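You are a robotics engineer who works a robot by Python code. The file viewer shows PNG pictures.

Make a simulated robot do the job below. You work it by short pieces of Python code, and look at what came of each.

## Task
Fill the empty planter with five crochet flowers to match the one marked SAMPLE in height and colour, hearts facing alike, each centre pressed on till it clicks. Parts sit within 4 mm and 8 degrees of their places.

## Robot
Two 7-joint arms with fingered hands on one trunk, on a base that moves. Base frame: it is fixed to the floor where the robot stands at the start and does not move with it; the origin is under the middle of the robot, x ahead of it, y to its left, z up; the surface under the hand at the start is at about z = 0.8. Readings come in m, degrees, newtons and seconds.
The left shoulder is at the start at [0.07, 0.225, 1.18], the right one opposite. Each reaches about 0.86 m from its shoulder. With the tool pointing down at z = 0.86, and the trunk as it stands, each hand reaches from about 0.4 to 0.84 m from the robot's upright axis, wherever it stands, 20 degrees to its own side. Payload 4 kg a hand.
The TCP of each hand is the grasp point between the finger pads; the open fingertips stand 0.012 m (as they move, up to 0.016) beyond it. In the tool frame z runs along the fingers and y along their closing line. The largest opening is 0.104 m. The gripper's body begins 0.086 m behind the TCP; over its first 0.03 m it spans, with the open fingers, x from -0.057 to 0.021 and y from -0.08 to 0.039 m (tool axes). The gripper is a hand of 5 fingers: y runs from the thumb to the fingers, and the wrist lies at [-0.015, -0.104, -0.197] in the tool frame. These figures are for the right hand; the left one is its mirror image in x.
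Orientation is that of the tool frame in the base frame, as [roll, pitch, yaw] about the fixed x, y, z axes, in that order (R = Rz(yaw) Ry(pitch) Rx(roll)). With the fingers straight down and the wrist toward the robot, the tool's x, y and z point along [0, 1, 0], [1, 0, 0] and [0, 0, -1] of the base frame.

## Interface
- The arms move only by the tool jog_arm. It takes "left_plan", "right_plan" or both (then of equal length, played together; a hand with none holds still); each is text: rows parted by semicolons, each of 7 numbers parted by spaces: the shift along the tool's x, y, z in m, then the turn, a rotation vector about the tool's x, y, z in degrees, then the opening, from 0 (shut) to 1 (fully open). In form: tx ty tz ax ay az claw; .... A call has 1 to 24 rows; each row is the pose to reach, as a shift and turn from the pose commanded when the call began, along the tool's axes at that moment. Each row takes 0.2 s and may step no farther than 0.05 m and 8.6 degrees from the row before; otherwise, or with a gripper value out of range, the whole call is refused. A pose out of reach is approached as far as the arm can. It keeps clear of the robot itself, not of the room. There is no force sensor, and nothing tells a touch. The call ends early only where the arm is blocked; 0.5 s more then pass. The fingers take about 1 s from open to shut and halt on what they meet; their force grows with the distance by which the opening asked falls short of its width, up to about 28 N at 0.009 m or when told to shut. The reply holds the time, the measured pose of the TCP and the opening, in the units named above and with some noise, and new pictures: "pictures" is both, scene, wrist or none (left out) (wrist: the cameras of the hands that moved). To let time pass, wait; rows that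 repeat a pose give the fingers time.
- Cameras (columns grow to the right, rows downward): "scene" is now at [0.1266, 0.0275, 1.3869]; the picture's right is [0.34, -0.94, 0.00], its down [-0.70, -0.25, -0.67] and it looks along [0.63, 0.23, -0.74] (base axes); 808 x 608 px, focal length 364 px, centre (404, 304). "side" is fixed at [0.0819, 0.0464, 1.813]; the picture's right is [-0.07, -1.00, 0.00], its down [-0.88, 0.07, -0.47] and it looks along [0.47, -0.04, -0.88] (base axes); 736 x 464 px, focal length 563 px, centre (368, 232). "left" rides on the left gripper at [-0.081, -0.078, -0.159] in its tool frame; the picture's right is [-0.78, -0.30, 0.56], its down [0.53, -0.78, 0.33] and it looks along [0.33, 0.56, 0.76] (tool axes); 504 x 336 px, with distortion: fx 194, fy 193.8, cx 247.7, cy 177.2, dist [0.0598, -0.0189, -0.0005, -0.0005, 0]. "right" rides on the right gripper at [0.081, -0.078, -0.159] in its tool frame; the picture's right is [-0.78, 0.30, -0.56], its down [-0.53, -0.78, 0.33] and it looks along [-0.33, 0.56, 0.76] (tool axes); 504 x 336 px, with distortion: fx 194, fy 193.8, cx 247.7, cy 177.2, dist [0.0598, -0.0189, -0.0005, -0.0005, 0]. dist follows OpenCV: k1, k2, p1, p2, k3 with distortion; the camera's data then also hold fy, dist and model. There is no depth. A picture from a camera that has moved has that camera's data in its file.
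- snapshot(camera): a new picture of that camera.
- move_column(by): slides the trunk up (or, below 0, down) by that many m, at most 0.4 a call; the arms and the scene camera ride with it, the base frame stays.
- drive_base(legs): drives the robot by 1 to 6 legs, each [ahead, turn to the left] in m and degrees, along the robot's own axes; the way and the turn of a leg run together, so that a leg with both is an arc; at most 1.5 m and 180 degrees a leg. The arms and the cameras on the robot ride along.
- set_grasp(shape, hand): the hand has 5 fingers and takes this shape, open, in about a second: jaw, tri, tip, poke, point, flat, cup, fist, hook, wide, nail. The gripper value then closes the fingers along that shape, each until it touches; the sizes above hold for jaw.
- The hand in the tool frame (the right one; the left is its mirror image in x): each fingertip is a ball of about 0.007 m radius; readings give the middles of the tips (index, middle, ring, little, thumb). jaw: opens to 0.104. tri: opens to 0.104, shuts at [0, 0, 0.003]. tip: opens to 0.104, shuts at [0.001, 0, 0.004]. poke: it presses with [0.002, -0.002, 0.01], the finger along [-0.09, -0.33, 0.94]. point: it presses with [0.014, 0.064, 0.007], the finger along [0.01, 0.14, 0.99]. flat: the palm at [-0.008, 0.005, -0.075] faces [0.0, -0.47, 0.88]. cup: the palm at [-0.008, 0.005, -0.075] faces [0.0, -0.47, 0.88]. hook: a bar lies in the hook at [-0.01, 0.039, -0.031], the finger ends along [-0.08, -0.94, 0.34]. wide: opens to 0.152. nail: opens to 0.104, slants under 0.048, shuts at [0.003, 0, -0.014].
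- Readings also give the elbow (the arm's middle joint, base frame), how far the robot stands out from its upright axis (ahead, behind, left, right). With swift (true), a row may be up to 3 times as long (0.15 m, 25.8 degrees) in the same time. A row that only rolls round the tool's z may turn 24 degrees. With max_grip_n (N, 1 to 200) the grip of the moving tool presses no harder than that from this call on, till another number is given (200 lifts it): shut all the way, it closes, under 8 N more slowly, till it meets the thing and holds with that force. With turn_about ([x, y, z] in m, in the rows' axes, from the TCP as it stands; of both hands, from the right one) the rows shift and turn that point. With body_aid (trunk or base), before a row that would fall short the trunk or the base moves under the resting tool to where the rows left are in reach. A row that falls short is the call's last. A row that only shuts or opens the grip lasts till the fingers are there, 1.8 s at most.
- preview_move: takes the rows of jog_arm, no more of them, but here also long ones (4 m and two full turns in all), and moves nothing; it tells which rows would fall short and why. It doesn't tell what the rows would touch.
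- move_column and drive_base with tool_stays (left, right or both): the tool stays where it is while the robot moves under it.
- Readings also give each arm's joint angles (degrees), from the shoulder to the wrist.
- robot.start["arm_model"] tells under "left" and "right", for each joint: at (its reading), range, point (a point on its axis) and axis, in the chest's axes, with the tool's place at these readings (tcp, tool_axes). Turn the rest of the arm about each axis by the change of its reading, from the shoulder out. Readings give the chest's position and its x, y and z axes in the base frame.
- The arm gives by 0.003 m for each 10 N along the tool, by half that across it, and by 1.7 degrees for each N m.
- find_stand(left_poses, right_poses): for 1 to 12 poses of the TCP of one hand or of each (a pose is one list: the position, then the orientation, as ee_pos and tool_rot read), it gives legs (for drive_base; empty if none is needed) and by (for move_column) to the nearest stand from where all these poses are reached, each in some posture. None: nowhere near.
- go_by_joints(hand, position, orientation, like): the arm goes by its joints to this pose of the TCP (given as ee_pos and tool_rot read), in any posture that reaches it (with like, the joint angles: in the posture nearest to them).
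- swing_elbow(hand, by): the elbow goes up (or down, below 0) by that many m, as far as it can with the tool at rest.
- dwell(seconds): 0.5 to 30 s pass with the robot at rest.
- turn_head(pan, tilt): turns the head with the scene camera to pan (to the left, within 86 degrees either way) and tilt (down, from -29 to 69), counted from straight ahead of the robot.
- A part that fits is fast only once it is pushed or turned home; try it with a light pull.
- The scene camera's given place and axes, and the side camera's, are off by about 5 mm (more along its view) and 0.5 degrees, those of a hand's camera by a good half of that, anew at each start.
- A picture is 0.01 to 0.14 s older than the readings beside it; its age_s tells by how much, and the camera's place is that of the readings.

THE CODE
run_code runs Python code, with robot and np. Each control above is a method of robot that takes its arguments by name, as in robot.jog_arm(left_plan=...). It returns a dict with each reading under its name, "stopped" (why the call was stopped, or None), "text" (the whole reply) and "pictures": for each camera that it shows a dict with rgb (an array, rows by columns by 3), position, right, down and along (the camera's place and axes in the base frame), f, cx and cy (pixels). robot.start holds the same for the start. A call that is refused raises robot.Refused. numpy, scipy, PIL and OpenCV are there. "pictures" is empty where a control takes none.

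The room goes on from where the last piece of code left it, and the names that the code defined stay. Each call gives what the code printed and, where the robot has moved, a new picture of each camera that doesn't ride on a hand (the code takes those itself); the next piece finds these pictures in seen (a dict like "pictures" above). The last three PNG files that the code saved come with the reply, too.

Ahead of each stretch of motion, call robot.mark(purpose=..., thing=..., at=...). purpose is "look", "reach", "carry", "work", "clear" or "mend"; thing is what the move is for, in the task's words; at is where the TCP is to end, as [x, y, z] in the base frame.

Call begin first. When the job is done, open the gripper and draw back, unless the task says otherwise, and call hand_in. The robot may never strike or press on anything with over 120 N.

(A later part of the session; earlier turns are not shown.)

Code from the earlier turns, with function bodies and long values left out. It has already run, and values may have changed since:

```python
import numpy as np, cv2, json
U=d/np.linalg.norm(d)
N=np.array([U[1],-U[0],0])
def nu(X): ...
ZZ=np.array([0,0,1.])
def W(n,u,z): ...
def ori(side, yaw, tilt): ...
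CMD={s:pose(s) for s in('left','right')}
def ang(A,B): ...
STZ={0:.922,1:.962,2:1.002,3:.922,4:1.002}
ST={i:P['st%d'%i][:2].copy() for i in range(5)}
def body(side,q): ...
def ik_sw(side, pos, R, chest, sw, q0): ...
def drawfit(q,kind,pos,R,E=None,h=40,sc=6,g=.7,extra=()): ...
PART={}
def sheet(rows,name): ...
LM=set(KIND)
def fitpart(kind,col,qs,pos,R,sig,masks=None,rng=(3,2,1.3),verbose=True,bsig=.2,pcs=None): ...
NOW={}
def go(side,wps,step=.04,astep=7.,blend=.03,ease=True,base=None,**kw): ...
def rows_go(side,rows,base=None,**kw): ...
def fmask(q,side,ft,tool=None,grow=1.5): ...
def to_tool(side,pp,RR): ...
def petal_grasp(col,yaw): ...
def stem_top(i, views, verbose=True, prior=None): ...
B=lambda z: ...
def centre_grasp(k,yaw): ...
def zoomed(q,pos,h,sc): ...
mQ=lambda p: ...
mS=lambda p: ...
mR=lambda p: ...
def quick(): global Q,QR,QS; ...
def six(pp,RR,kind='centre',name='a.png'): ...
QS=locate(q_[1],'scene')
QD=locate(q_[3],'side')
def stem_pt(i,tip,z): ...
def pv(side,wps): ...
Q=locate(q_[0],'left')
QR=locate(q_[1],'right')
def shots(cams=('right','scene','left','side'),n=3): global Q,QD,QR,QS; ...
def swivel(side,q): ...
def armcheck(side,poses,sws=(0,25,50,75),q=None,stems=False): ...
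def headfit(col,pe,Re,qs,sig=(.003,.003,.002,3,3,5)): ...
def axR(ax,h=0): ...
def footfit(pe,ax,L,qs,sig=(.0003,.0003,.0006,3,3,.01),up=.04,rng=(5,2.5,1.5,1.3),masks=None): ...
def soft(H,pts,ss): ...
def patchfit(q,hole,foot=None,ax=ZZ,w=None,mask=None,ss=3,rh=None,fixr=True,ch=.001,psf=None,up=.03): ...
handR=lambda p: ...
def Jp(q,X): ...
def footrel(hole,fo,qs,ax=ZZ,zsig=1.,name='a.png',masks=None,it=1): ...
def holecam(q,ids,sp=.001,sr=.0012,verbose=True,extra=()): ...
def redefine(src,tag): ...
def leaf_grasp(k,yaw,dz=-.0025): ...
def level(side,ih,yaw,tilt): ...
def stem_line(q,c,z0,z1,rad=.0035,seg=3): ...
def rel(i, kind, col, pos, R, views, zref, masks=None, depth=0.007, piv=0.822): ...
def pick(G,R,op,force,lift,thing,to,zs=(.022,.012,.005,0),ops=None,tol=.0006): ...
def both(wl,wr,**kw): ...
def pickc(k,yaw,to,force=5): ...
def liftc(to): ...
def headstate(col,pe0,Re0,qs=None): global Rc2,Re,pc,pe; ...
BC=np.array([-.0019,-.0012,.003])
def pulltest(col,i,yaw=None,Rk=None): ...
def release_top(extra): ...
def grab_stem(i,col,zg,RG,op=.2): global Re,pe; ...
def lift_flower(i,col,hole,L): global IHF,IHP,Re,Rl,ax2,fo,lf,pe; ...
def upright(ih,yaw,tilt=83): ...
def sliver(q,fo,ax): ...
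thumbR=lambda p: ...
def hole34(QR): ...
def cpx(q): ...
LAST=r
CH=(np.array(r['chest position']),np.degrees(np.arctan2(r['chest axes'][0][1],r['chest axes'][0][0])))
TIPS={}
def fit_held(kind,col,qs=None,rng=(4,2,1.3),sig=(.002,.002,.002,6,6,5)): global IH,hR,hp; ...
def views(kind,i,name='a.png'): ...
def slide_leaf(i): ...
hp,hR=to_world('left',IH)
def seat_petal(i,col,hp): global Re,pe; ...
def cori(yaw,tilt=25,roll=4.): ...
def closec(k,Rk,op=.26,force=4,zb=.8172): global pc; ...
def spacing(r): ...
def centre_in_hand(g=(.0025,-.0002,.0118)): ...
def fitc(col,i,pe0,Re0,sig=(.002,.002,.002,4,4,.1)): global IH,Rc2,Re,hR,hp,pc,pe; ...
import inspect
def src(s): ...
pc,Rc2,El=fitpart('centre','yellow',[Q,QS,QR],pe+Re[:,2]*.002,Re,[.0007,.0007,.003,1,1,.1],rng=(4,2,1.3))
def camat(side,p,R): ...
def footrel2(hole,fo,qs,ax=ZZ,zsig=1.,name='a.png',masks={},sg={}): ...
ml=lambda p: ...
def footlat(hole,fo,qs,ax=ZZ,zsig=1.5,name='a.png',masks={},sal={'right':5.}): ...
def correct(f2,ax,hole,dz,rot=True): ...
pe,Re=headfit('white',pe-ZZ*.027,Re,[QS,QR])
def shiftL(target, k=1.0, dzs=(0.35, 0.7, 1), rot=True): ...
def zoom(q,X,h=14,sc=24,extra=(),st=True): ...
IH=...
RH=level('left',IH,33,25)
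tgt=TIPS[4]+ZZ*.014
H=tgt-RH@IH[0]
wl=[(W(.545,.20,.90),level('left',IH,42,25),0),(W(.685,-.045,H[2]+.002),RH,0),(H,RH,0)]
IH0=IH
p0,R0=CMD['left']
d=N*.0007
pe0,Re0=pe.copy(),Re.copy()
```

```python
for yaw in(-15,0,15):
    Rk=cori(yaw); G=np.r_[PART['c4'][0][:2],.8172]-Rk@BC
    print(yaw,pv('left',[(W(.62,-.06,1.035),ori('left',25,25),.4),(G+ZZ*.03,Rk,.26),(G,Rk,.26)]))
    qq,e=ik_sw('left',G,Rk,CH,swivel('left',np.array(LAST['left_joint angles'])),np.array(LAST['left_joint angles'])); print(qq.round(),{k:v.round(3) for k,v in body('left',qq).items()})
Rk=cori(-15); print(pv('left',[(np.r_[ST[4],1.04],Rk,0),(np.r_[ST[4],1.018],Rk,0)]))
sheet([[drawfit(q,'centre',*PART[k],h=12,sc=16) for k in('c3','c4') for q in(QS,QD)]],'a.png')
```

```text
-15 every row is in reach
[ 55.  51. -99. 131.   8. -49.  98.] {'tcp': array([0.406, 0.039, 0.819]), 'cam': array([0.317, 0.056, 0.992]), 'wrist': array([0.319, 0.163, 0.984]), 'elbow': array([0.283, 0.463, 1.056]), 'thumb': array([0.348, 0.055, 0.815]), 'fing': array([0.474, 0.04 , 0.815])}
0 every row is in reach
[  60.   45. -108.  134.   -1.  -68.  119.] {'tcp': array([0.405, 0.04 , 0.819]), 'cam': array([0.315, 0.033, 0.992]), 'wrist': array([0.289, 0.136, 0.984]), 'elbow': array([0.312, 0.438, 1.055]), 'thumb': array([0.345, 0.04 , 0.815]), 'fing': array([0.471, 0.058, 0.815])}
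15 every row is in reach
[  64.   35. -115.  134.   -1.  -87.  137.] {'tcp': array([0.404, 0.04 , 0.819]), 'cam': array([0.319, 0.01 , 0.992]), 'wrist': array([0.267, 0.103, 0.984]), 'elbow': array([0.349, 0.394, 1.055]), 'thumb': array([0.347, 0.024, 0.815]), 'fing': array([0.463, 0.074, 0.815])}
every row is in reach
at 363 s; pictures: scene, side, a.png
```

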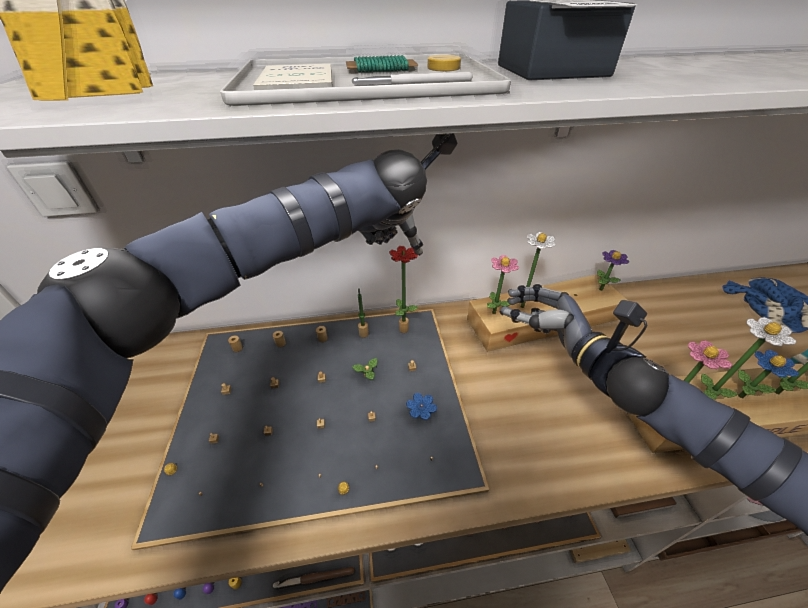

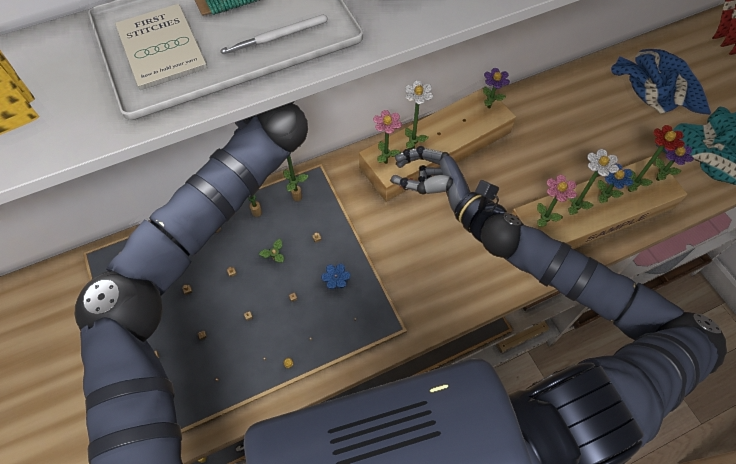

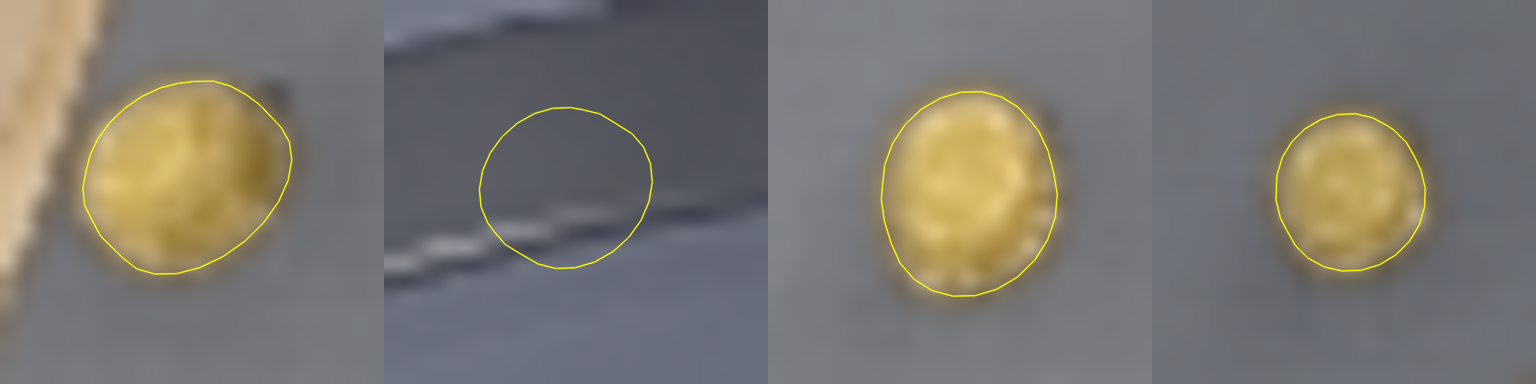

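```python
LM.discard('stem4')
Rk=cori(-5,roll=1.5); G=np.r_[PART['c4'][0][:2],.8172]-Rk@BC
robot.mark(purpose='reach',thing='yellow centre',at=G.tolist())
r=go('left',[(W(.665,-.08,1.04),ori('left',28,25),.5),(G+ZZ*.06+N*.02,Rk,.26),(G+ZZ*.028,Rk,.26)],step=.038,blend=.035)
shots(('left','scene','right'),n=3); ft=np.array(LAST['left_fingertips'])
pc,_,El=fitpart('centre','yellow',[Q],*PART['c4'],[.002,.002,.0002,1,1,.1],masks=[fmask(Q,'left',ft)])
pe1,Re1=headfit('red',pe0,Re0,[QS,QR])
sheet([[Q['rgb'],drawfit(Q,'centre',pc,np.eye(3),h=24,sc=8)]],'a.png')
```

```text
left nuz [0.406  0.0401 0.8453] yaw -4.6  err vs cmd mm [ 0.4  0.7 -1.8] deg 0.44 gap 0.0254 q [66.3, 47.5, -107.5, 136.5, 8.0, -62.9, 114.5] elbow [0.3177 0.4464 1.0859] t 365.6 rows 13
left true [0.4043 0.0401 0.8449] minus cmd [-1.2  0.7 -2.2] deg 0.44 d [ 0.7  1.4 -0.7]
right true [ 0.5996 -0.2738  0.9775] minus cmd [-0.4  1.2 -2.5] deg 0.42 d [-0.7 -0.7  0.7]
centre nuz [0.4042 0.0364 0.8092] head -0.1 axis [-0.    -0.002  1.   ] n [23] rms 0.28 sd [0.34 0.22 0.2  0.99 1.   0.1 ] bias [-0.19]
petal nuz [ 0.7305 -0.107   1.0097] head 3.5 axis [-0.014 -0.011  1.   ] n [64, 77] rms 0.18 sd [0.27 0.25 0.13 0.42 0.38 0.69] bias [-0.04  0.07]
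at 366 s; pictures: scene, side, a.png
```

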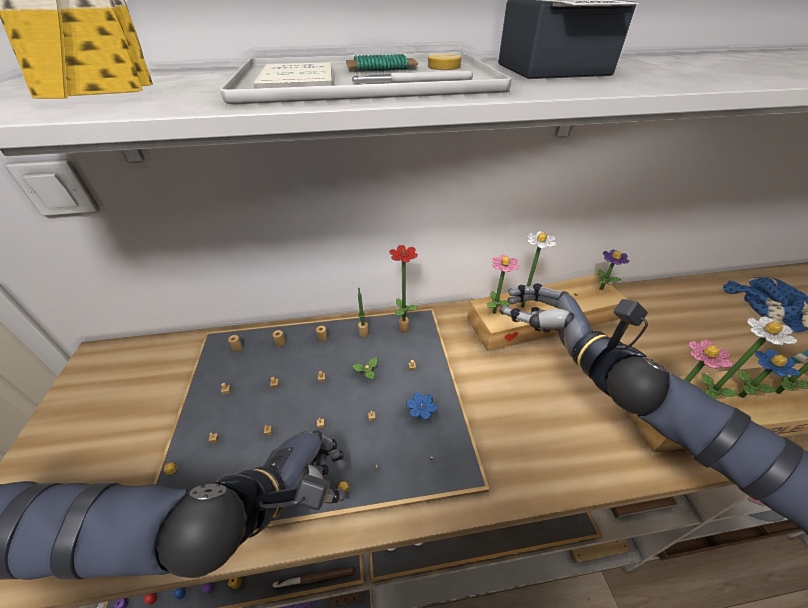

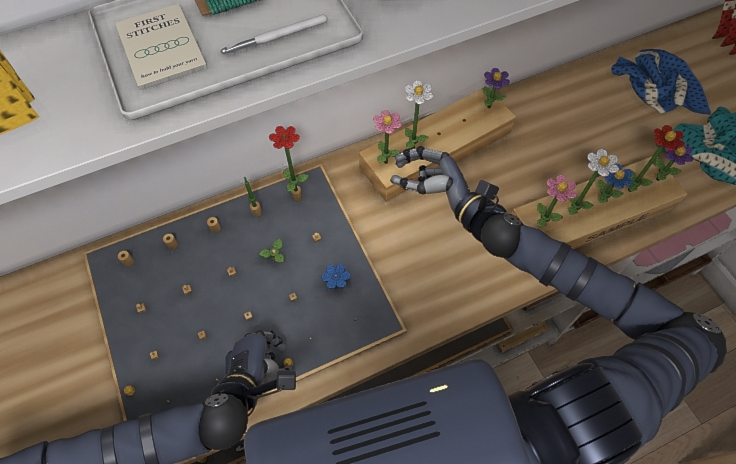

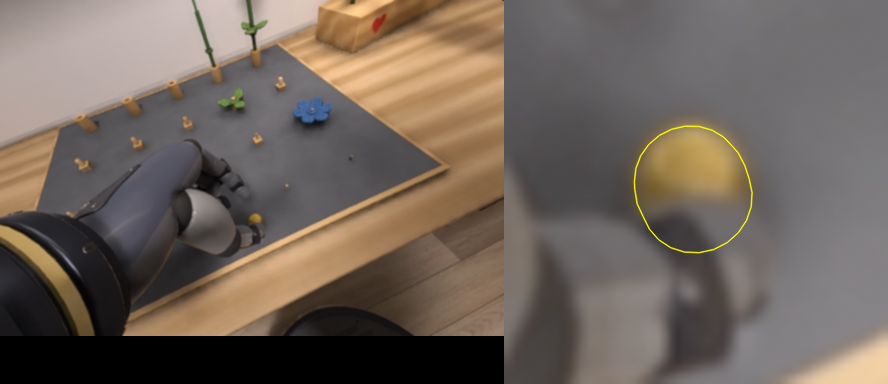

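```python
exec(inspect.getsource(closec).replace('np.clip(e[2],-.001,.001)','np.clip(e[2],-.002,.001)').replace('def closec(','def closec2('))
LM.discard('c4')
r=closec2('c4',Rk,zb=.8170)
```

```text
left nuz [0.407  0.0397 0.8201] yaw -5.3  err vs cmd mm [1.4 0.3 1.1] deg 0.33 gap 0.0254 q [63.4, 46.8, -107.9, 132.8, 5.5, -60.0, 114.4] elbow [0.3135 0.4452 1.0726] t 366.8 rows 5
left true [0.4062 0.0397 0.8206] minus cmd [0.6 0.4 1.7] deg 0.33 d [ 0.1  0.3 -0.9]
centre nuz [0.4036 0.037  0.8092] head -0.1 axis [ 0.    -0.007  1.   ] n [38] rms 0.23 sd [0.21 0.14 0.2  0.96 0.99 0.1 ] bias [-0.15]
off mm [-1.2   0.18 -1.68] in tool [ 0.77 -1.25  1.46]
left nuz [0.4054 0.0383 0.8198] yaw -5.2  err vs cmd mm [ 1.1 -1.3  2.5] deg 0.54 gap 0.0081 q [63.1, 46.9, -107.9, 132.9, 5.3, -60.0, 114.5] elbow [0.3106 0.4436 1.0729] t 368.3 rows 2
[-0.0011, 0.0107, 0.004] [-0.002, -0.0146, 0.0028]
left true [0.404  0.0391 0.8201] minus cmd [-0.3 -0.5  2.9] deg 0.52 d [-0.2  1.2 -1.2]
centre nuz [0.4026 0.0365 0.8092] head -20.6 axis [ 0.    -0.001  1.   ] n [16] rms 0.31 sd [0.52 0.22 0.2  0.99 1.   0.1 ] bias [-0.05]
tips [array([0.4144, 0.0349, 0.8185]), array([0.3892, 0.037 , 0.8195])] in hand [ 0.0022 -0.0014  0.011 ]
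at 368 s; pictures: scene, side, a.png
```

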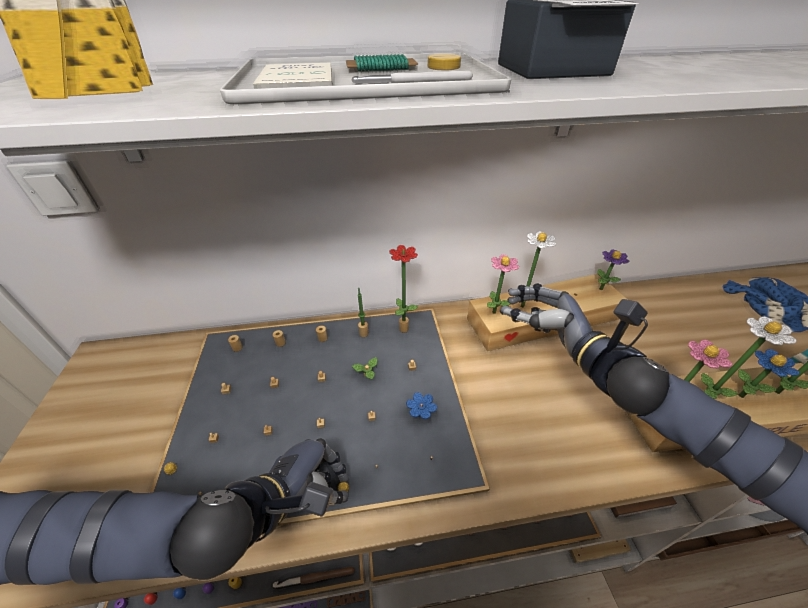

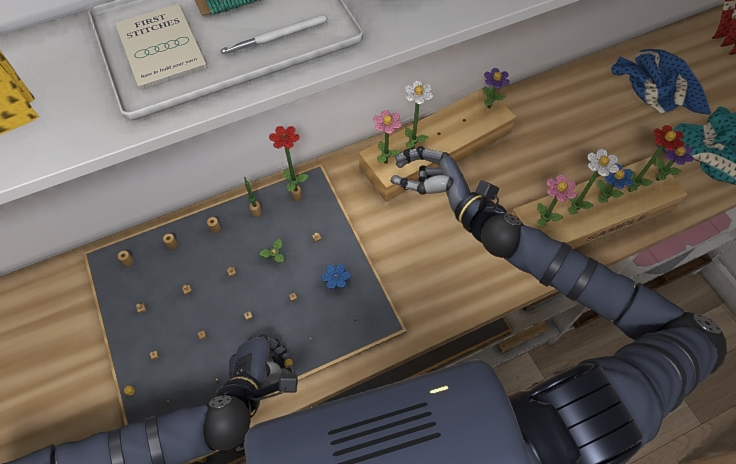

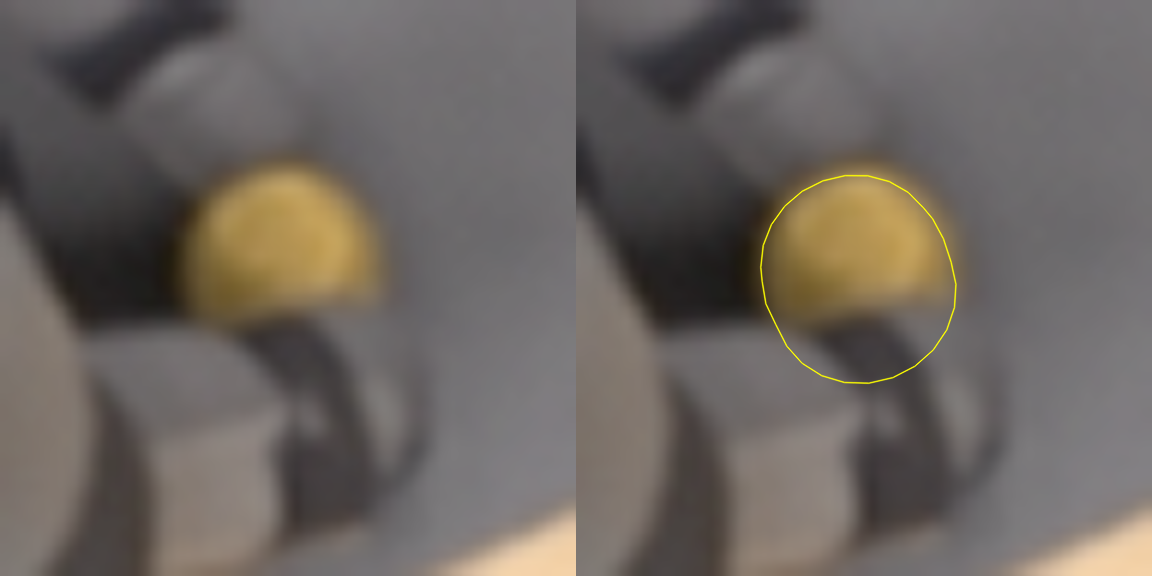

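```python
robot.mark(purpose='carry',thing='yellow centre',at=np.r_[ST[4],1.0225].tolist())
p0,R0=CMD['left']
r=rows_go('left',[(p0+ZZ*z,R0,0) for z in(.004,.011,.021,.03)],base=CMD['left'],max_grip_n=2.5)
ih=centre_in_hand(); print(ih)
```

```text
left nuz [0.4047 0.0385 0.8505] yaw -5.2  err vs cmd mm [ 0.3 -1.1  3.2] deg 0.38 gap 0.0087 q [66.8, 47.5, -106.9, 136.6, 9.9, -62.5, 113.6] elbow [0.3192 0.447  1.0852] t 369.6 rows 4
left true [0.4039 0.0394 0.8487] minus cmd [-0.4 -0.2  1.4] deg 0.39 d [-0.2  1.9  1. ]
centre nuz [0.4034 0.037  0.8369] head -20.6 axis [-0.005 -0.023  1.   ] n [19] rms 0.29 sd [0.49 0.23 0.49 1.83 1.96 0.1 ] bias [-0.13]
in hand [ 0.0028 -0.0005  0.0117] 19 yellow 78 spacing 26.4
(array([ 0.0028, -0.0005,  0.0117]), array([[-0.2315,  0.8655, -0.4443],
       [ 0.9636,  0.2667,  0.0175],
       [ 0.1336, -0.4241, -0.8957]]))
at 370 s; pictures: scene, side, b.png
```

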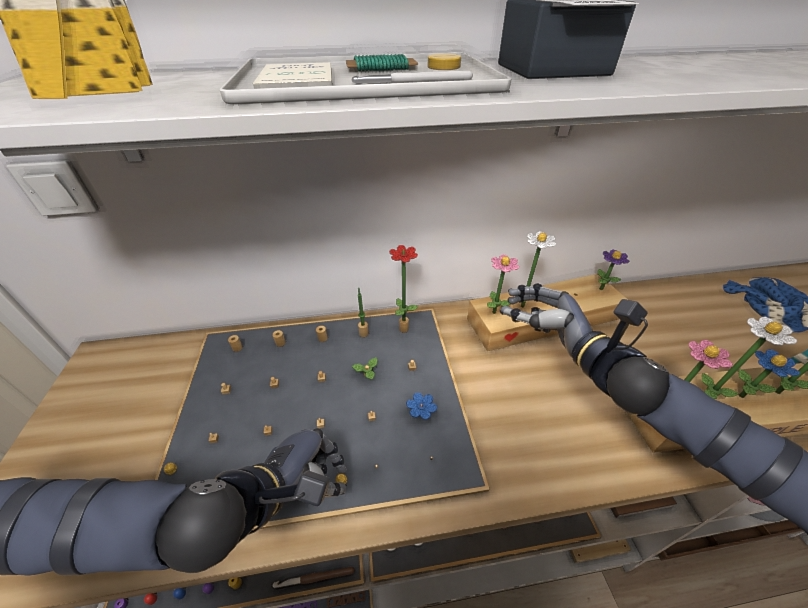

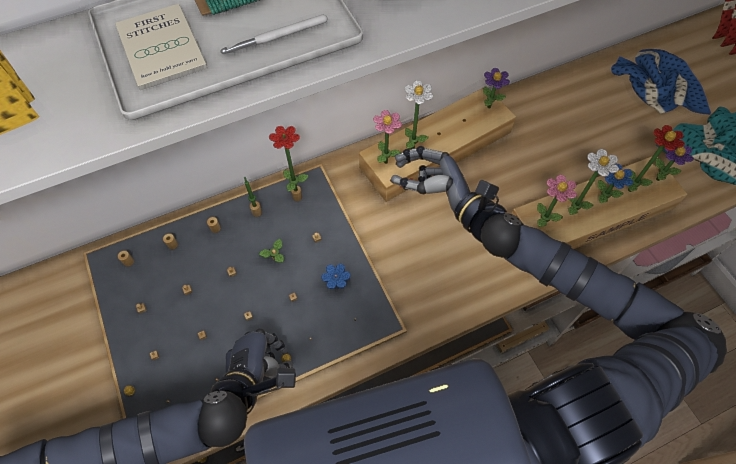

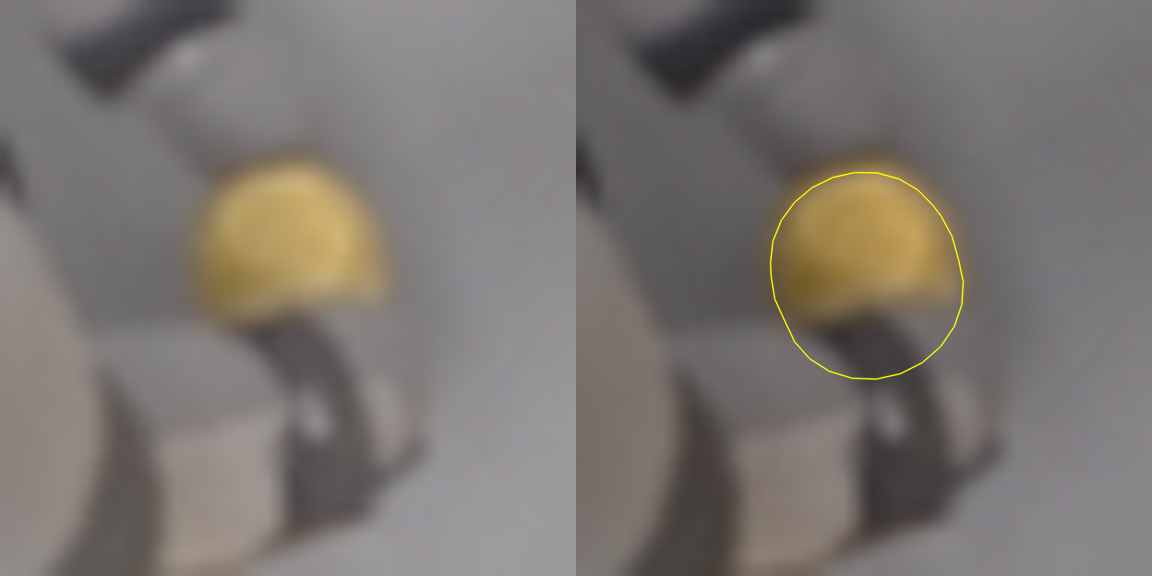

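```python
IH=ih; Rk=cori(-15,roll=1.5); tgt=np.r_[pe1[:2],TIPS[4][2]+.008]; H=tgt-Rk@IH[0]; print(nu(H))
r=go('left',[(W(.44,.028,.895),cori(-6,roll=1.5),0),(W(.675,-.08,H[2]+.002),Rk,0),(H,Rk,0)],step=.034,blend=.035)
t=fitc('red',4,pe0,Re0)
off=rel(4,'centre','yellow',pc,Rc2,[(QS,.96,.985),(QR,.96,.995)],STZ[4]+.0175,depth=0)
pe,Re,_=fitpart('petal','red',[Q,QS,QR],pe0,Re0,[.002,.002,.001,2,2,4],masks=[fmask(q,'left',np.array(LAST['left_fingertips']),tool=NOW['left']) for q in(Q,QS,QR)]); print('centre - petal',nu(pc-pe)*1000)
```

```text
[ 0.7314 -0.1047  1.0393]
left nuz [ 0.733  -0.1044  1.0402] yaw -15.2  err vs cmd mm [1.6 0.3 0.9] deg 0.19 gap 0.0088 q [92.4, 6.3, -89.5, 53.8, 87.5, -47.3, 42.5] elbow [0.4297 0.2355 1.2004] t 372.8 rows 14
right true [ 0.5997 -0.2741  0.9774] minus cmd [-0.3  0.9 -2.6] deg 0.43 d [-0.7 -0.8  0.5]
left true [ 0.7324 -0.1057  1.0399] minus cmd [ 1.  -1.   0.6] deg 0.19 d [ 1.4 -0.2  0.1]
centre nuz [ 0.731  -0.1082  1.0272] head -20.7 axis [-0.063 -0.047  0.997] n [13, 10, 28] rms 0.23 sd [0.41 0.3  0.22 2.56 2.8  0.1 ] bias [-0.07  0.07  0.11]
in hand [ 0.0028 -0.001   0.0127] spacing 26.2
stem 4 tip [ 0.7299 -0.1074  1.0195] lean mm [-0.21 -0.25] sd [0.59 0.29] [(np.float64(0.43), np.float64(7.9)), (np.float64(0.03), np.float64(7.2)), (np.float64(-0.0), np.float64(7.6))]
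centre - tip mm [ 1.13 -0.87  7.68]
scene az -8 part 0.83 stem 0.44 [0.47 0.44 0.16] n 9
right az 40 part 1.60 stem 0.02 [-0.04  0.03  0.07] n 28
part - stem mm [ 1.62 -0.64] stem lean [-0.4  -0.38] sd [0.44 0.23]
petal nuz [ 0.7296 -0.1076  1.01  ] head 3.4 axis [-0.012 -0.01   1.   ] n [81, 52, 79] rms 0.23 sd [0.11 0.1  0.1  0.4  0.36 0.32] bias [-0.04 -0.12  0.1 ]
centre - petal [ 1.4098 -0.6116 17.1664]
at 373 s; pictures: scene, side, a.png
```

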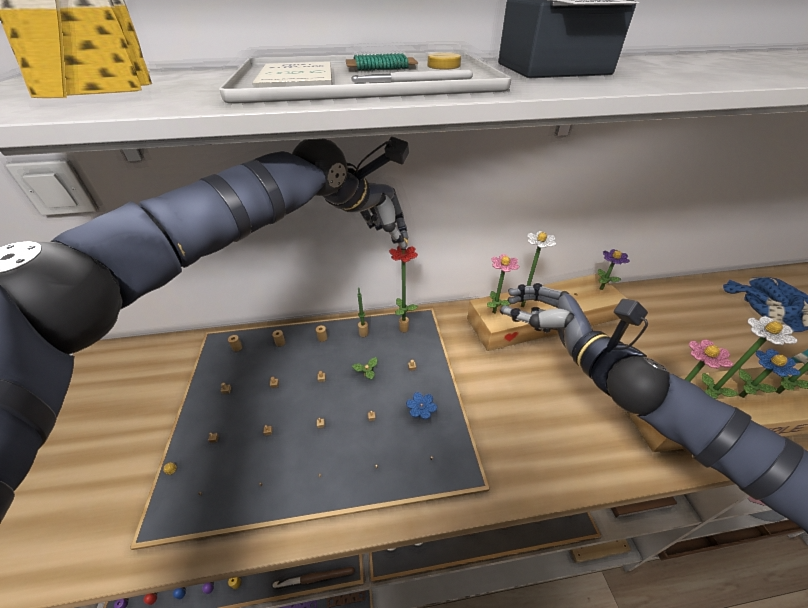

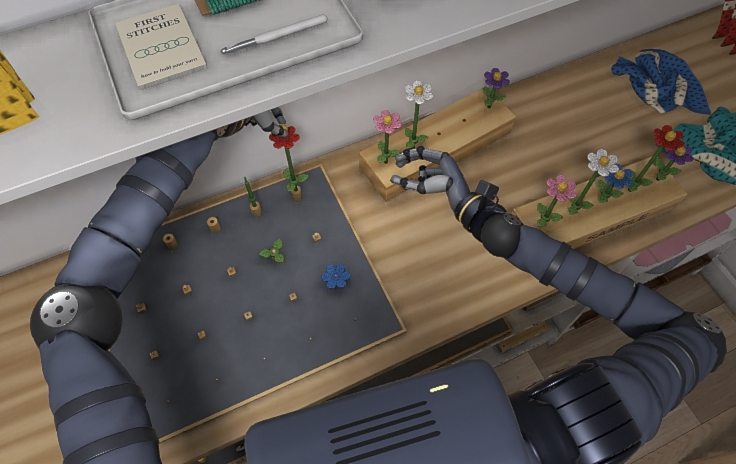

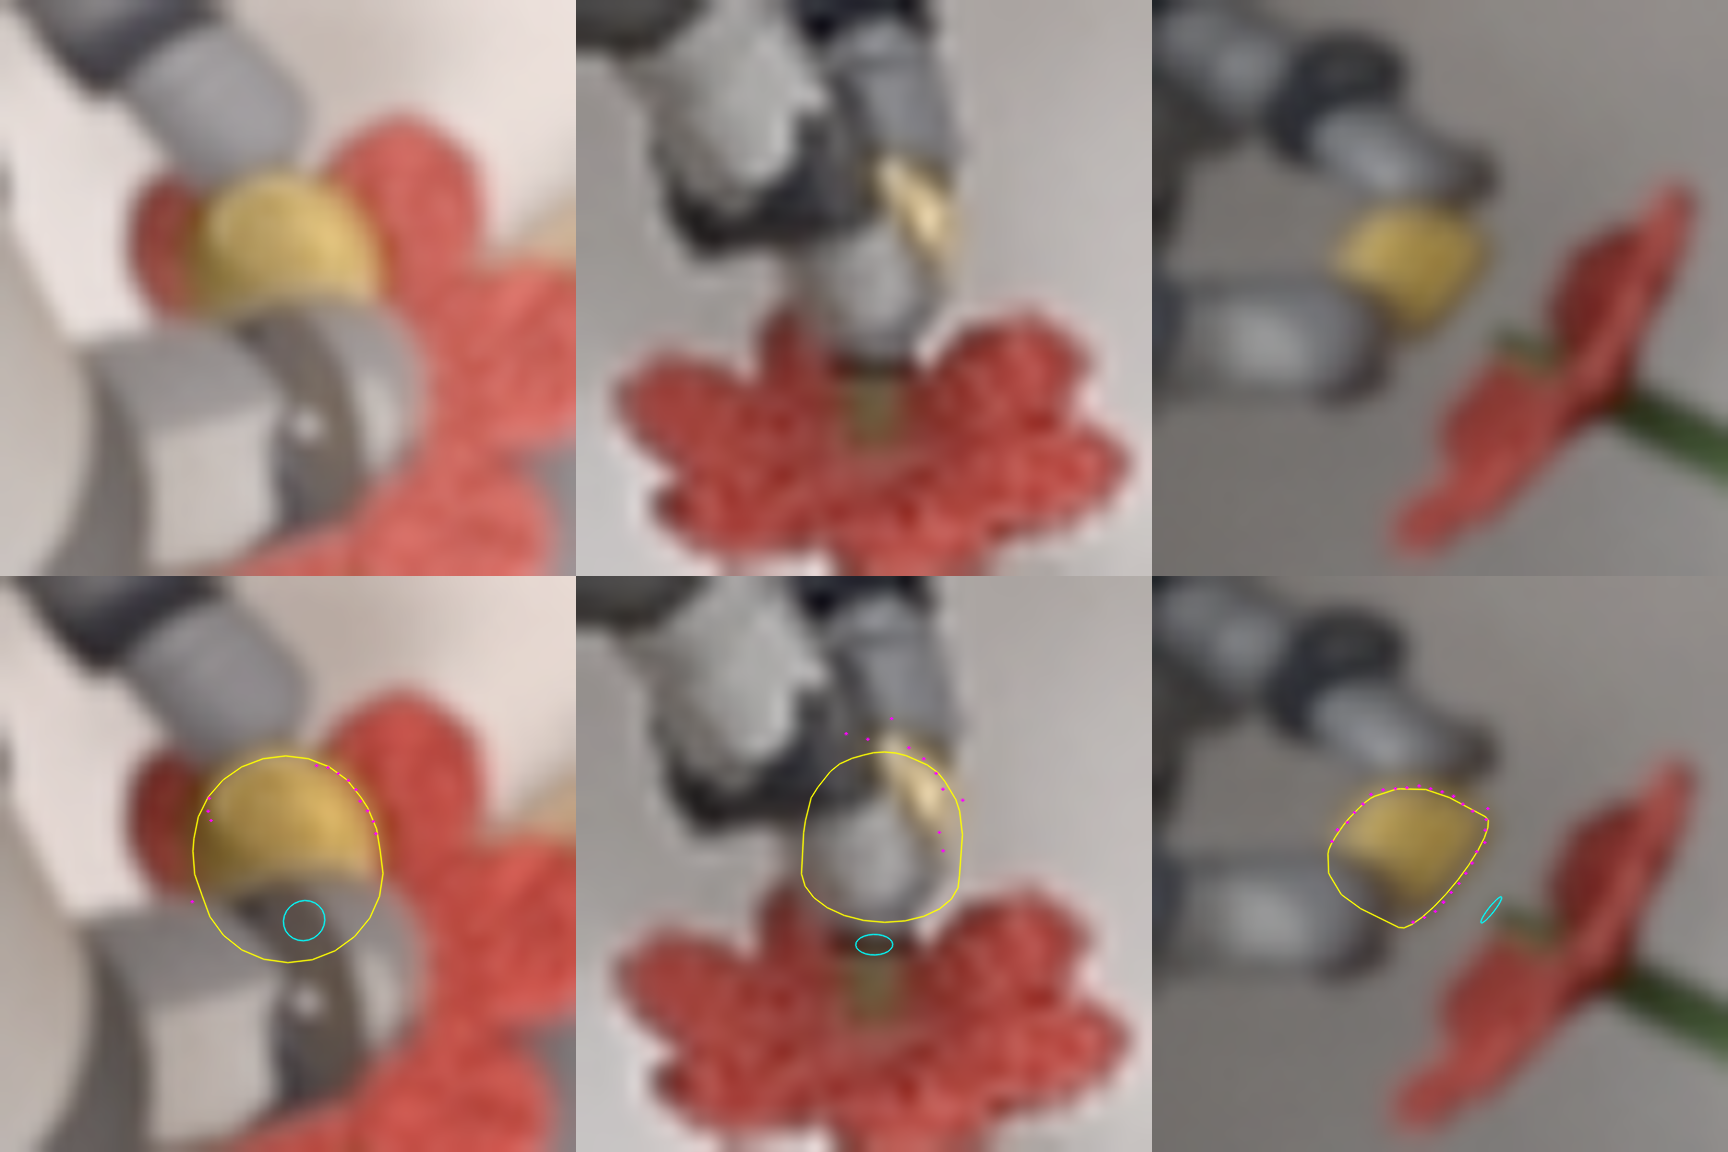

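```python
IH0=IH; pc0=pc.copy(); p0,R0=CMD['left']; d=-N*.0012+U*.0008
r=rows_go('left',[(p0+d-ZZ*z,R0,0) for z in(.0015,.006,.0105)],base=CMD['left'])
t=fitc('red',4,pe0,Re0); print('slip mm',(IH[0]-IH0[0])*1000,nu(pc-pc0)*1000)
```

```text
left nuz [ 0.7305 -0.1036  1.0292] yaw -15.1  err vs cmd mm [0.3 0.3 0.4] deg 0.24 gap 0.0088 q [91.9, 6.8, -90.7, 54.9, 86.9, -45.9, 43.5] elbow [0.4287 0.2343 1.1933] t 373.8 rows 3
right true [ 0.5998 -0.2741  0.9774] minus cmd [-0.2  0.9 -2.6] deg 0.42 d [-0.8 -0.9  0.4]
left true [ 0.731  -0.105   1.0293] minus cmd [ 0.8 -1.1  0.5] deg 0.24 d [ 0.8 -1.1  0.5]
centre nuz [ 0.7301 -0.1075  1.0166] head -20.6 axis [-0.021  0.009  1.   ] n [16, 9, 24] rms 0.30 sd [0.46 0.3  0.26 2.81 3.07 0.1 ] bias [ 0.1   0.05 -0.08]
in hand [ 0.0029 -0.0006  0.0127] spacing 26.2
stem 4 tip [ 0.7309 -0.1074  1.0195] lean mm [ 0.76 -0.33] sd [0.59 0.29] [(np.float64(0.33), np.float64(7.9)), (np.float64(0.64), np.float64(7.3)), (np.float64(-0.09), np.float64(7.5))]
centre - tip mm [-0.8  -0.1  -2.95]
slip mm [0.07   0.3592 0.0451] [ -0.9691   0.6908 -10.6273]
at 374 s; pictures: scene, side, a.png
```

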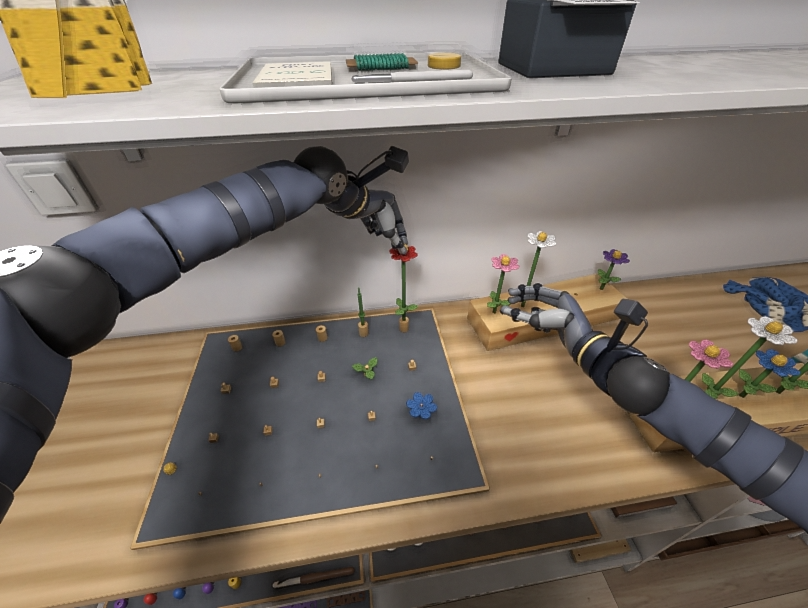

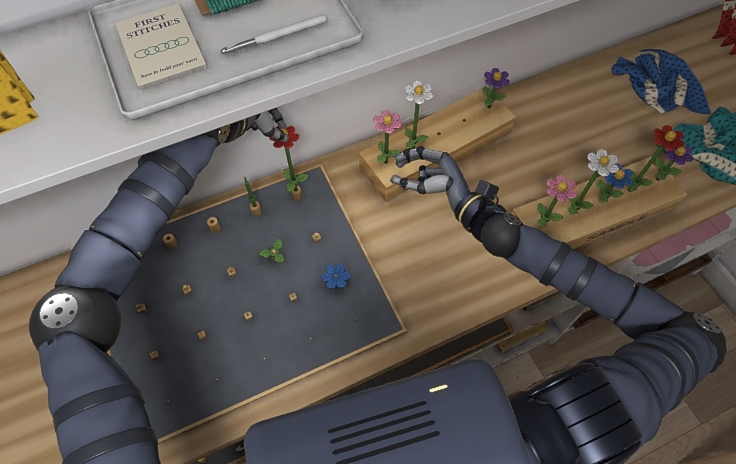

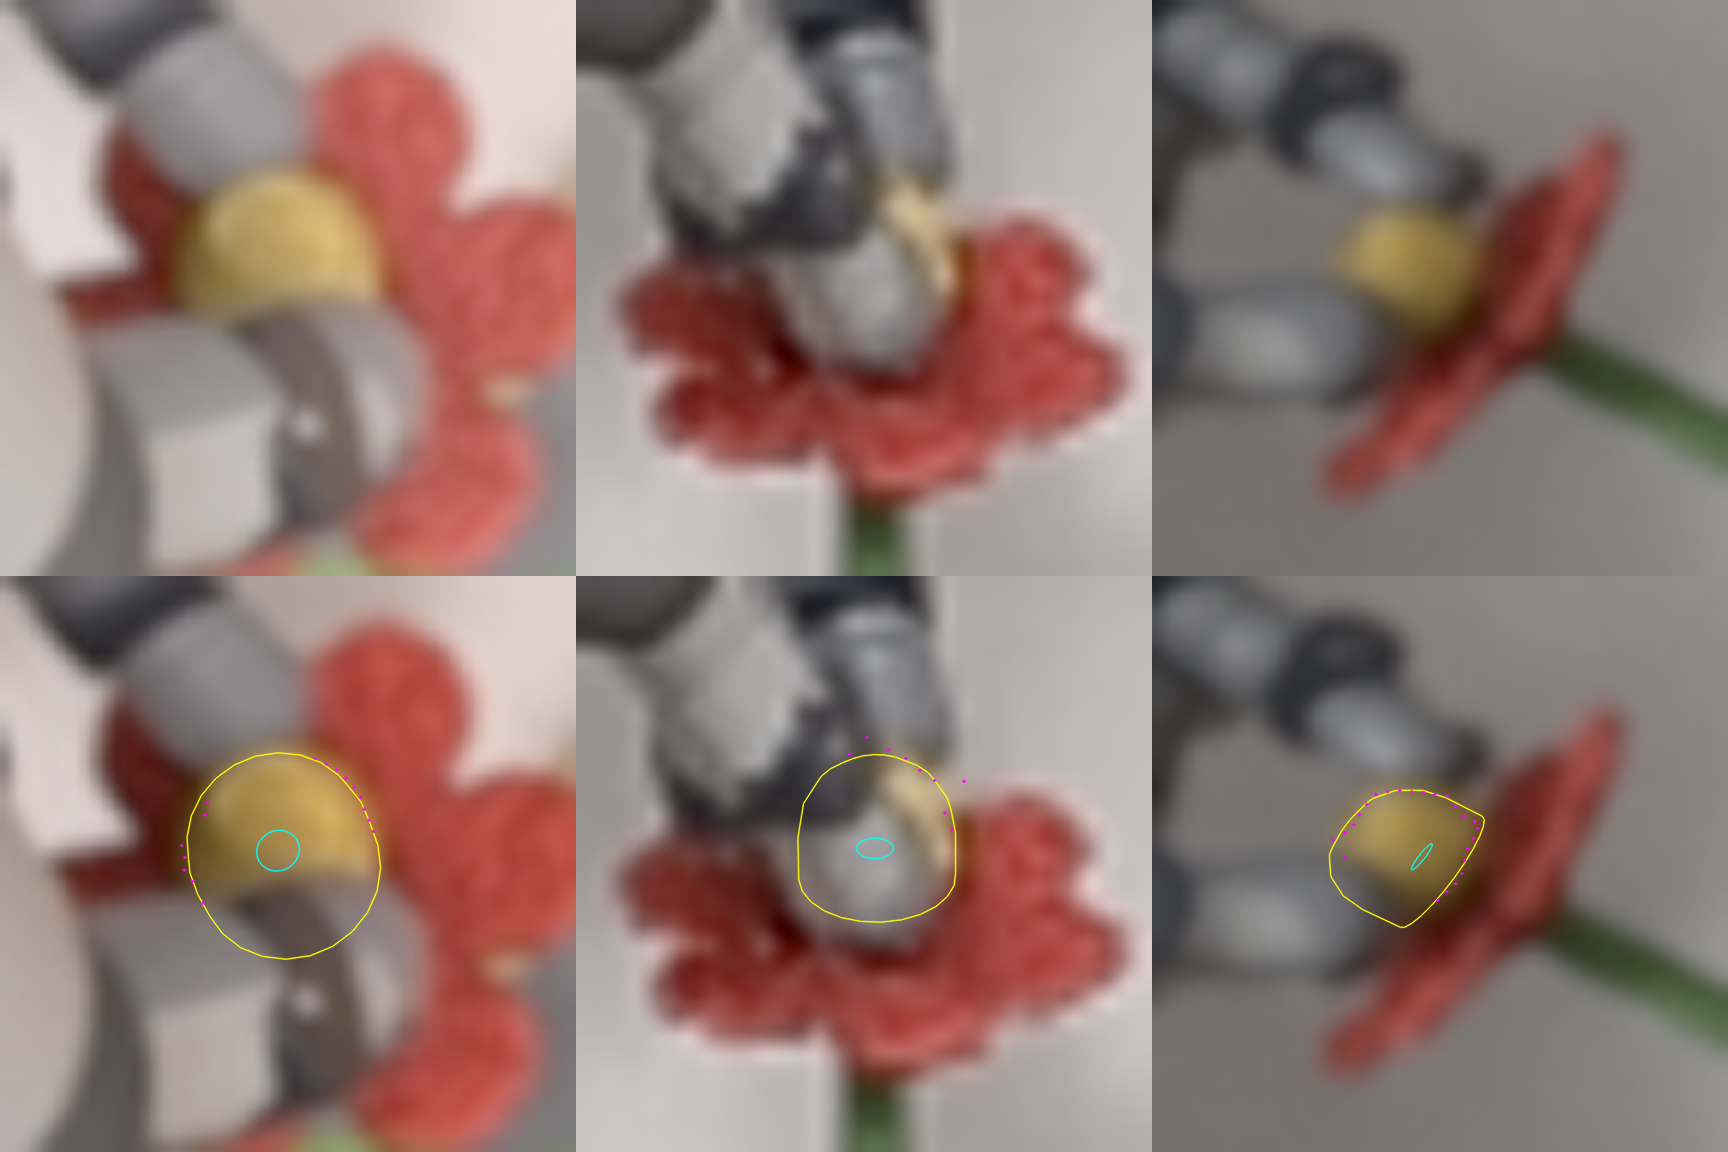

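```python
robot.mark(purpose='work',thing='yellow centre of the red flower',at=(NOW['left'][0]-ZZ*.005).tolist())
IH0=IH; pc0=pc.copy(); p0,R0=CMD['left']; tz=NOW['left'][0][2]
r=rows_go('left',[(p0-ZZ*z,R0,0) for z in(.0015,.004,.0065,.0085)],base=CMD['left'],max_grip_n=7)
shots(n=3); headstate('red',pe0,Re0); print('hand sank mm',(tz-NOW['left'][0][2])*1000,spacing(LAST),to_tool('left',pc,Rc2)[0])
```

```text
left nuz [ 0.7319 -0.1049  1.0235] yaw -15.1  err vs cmd mm [ 1.8 -1.   3.2] deg 0.39 gap 0.0096 q [91.2, 7.0, -90.8, 55.2, 86.3, -45.2, 43.8] elbow [0.4318 0.2334 1.1908] t 375.0 rows 4
right true [ 0.599  -0.274   0.9777] minus cmd [-1.   1.  -2.3] deg 0.44 d [-0.7 -0.7  0.5]
left true [ 0.73   -0.1048  1.0232] minus cmd [-0.1 -0.9  2.9] deg 0.37 d [ 0.9  1.4 -0.8]
petal nuz [ 0.7289 -0.1075  1.0102] head 4.3 axis [-0.023 -0.021  1.   ] n [68, 44, 53] rms 0.28 sd [0.14 0.14 0.17 0.56 0.43 0.36] bias [ 0.07 -0.11  0.1 ]
centre nuz [ 0.7284 -0.1075  1.0132] head 4.3 axis [-0.041  0.001  0.999] n [17, 0, 11] rms 0.29 sd [0.46 0.26 0.37 2.5  2.52 0.1 ] bias [ 0.01  0.   -0.17]
centre - petal mm [-0.51  0.03  2.99]
hand sank mm 6.106390438712195 25.0 [ 0.0015 -0.0012  0.0103]
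at 375 s; pictures: scene, side, a.png
```

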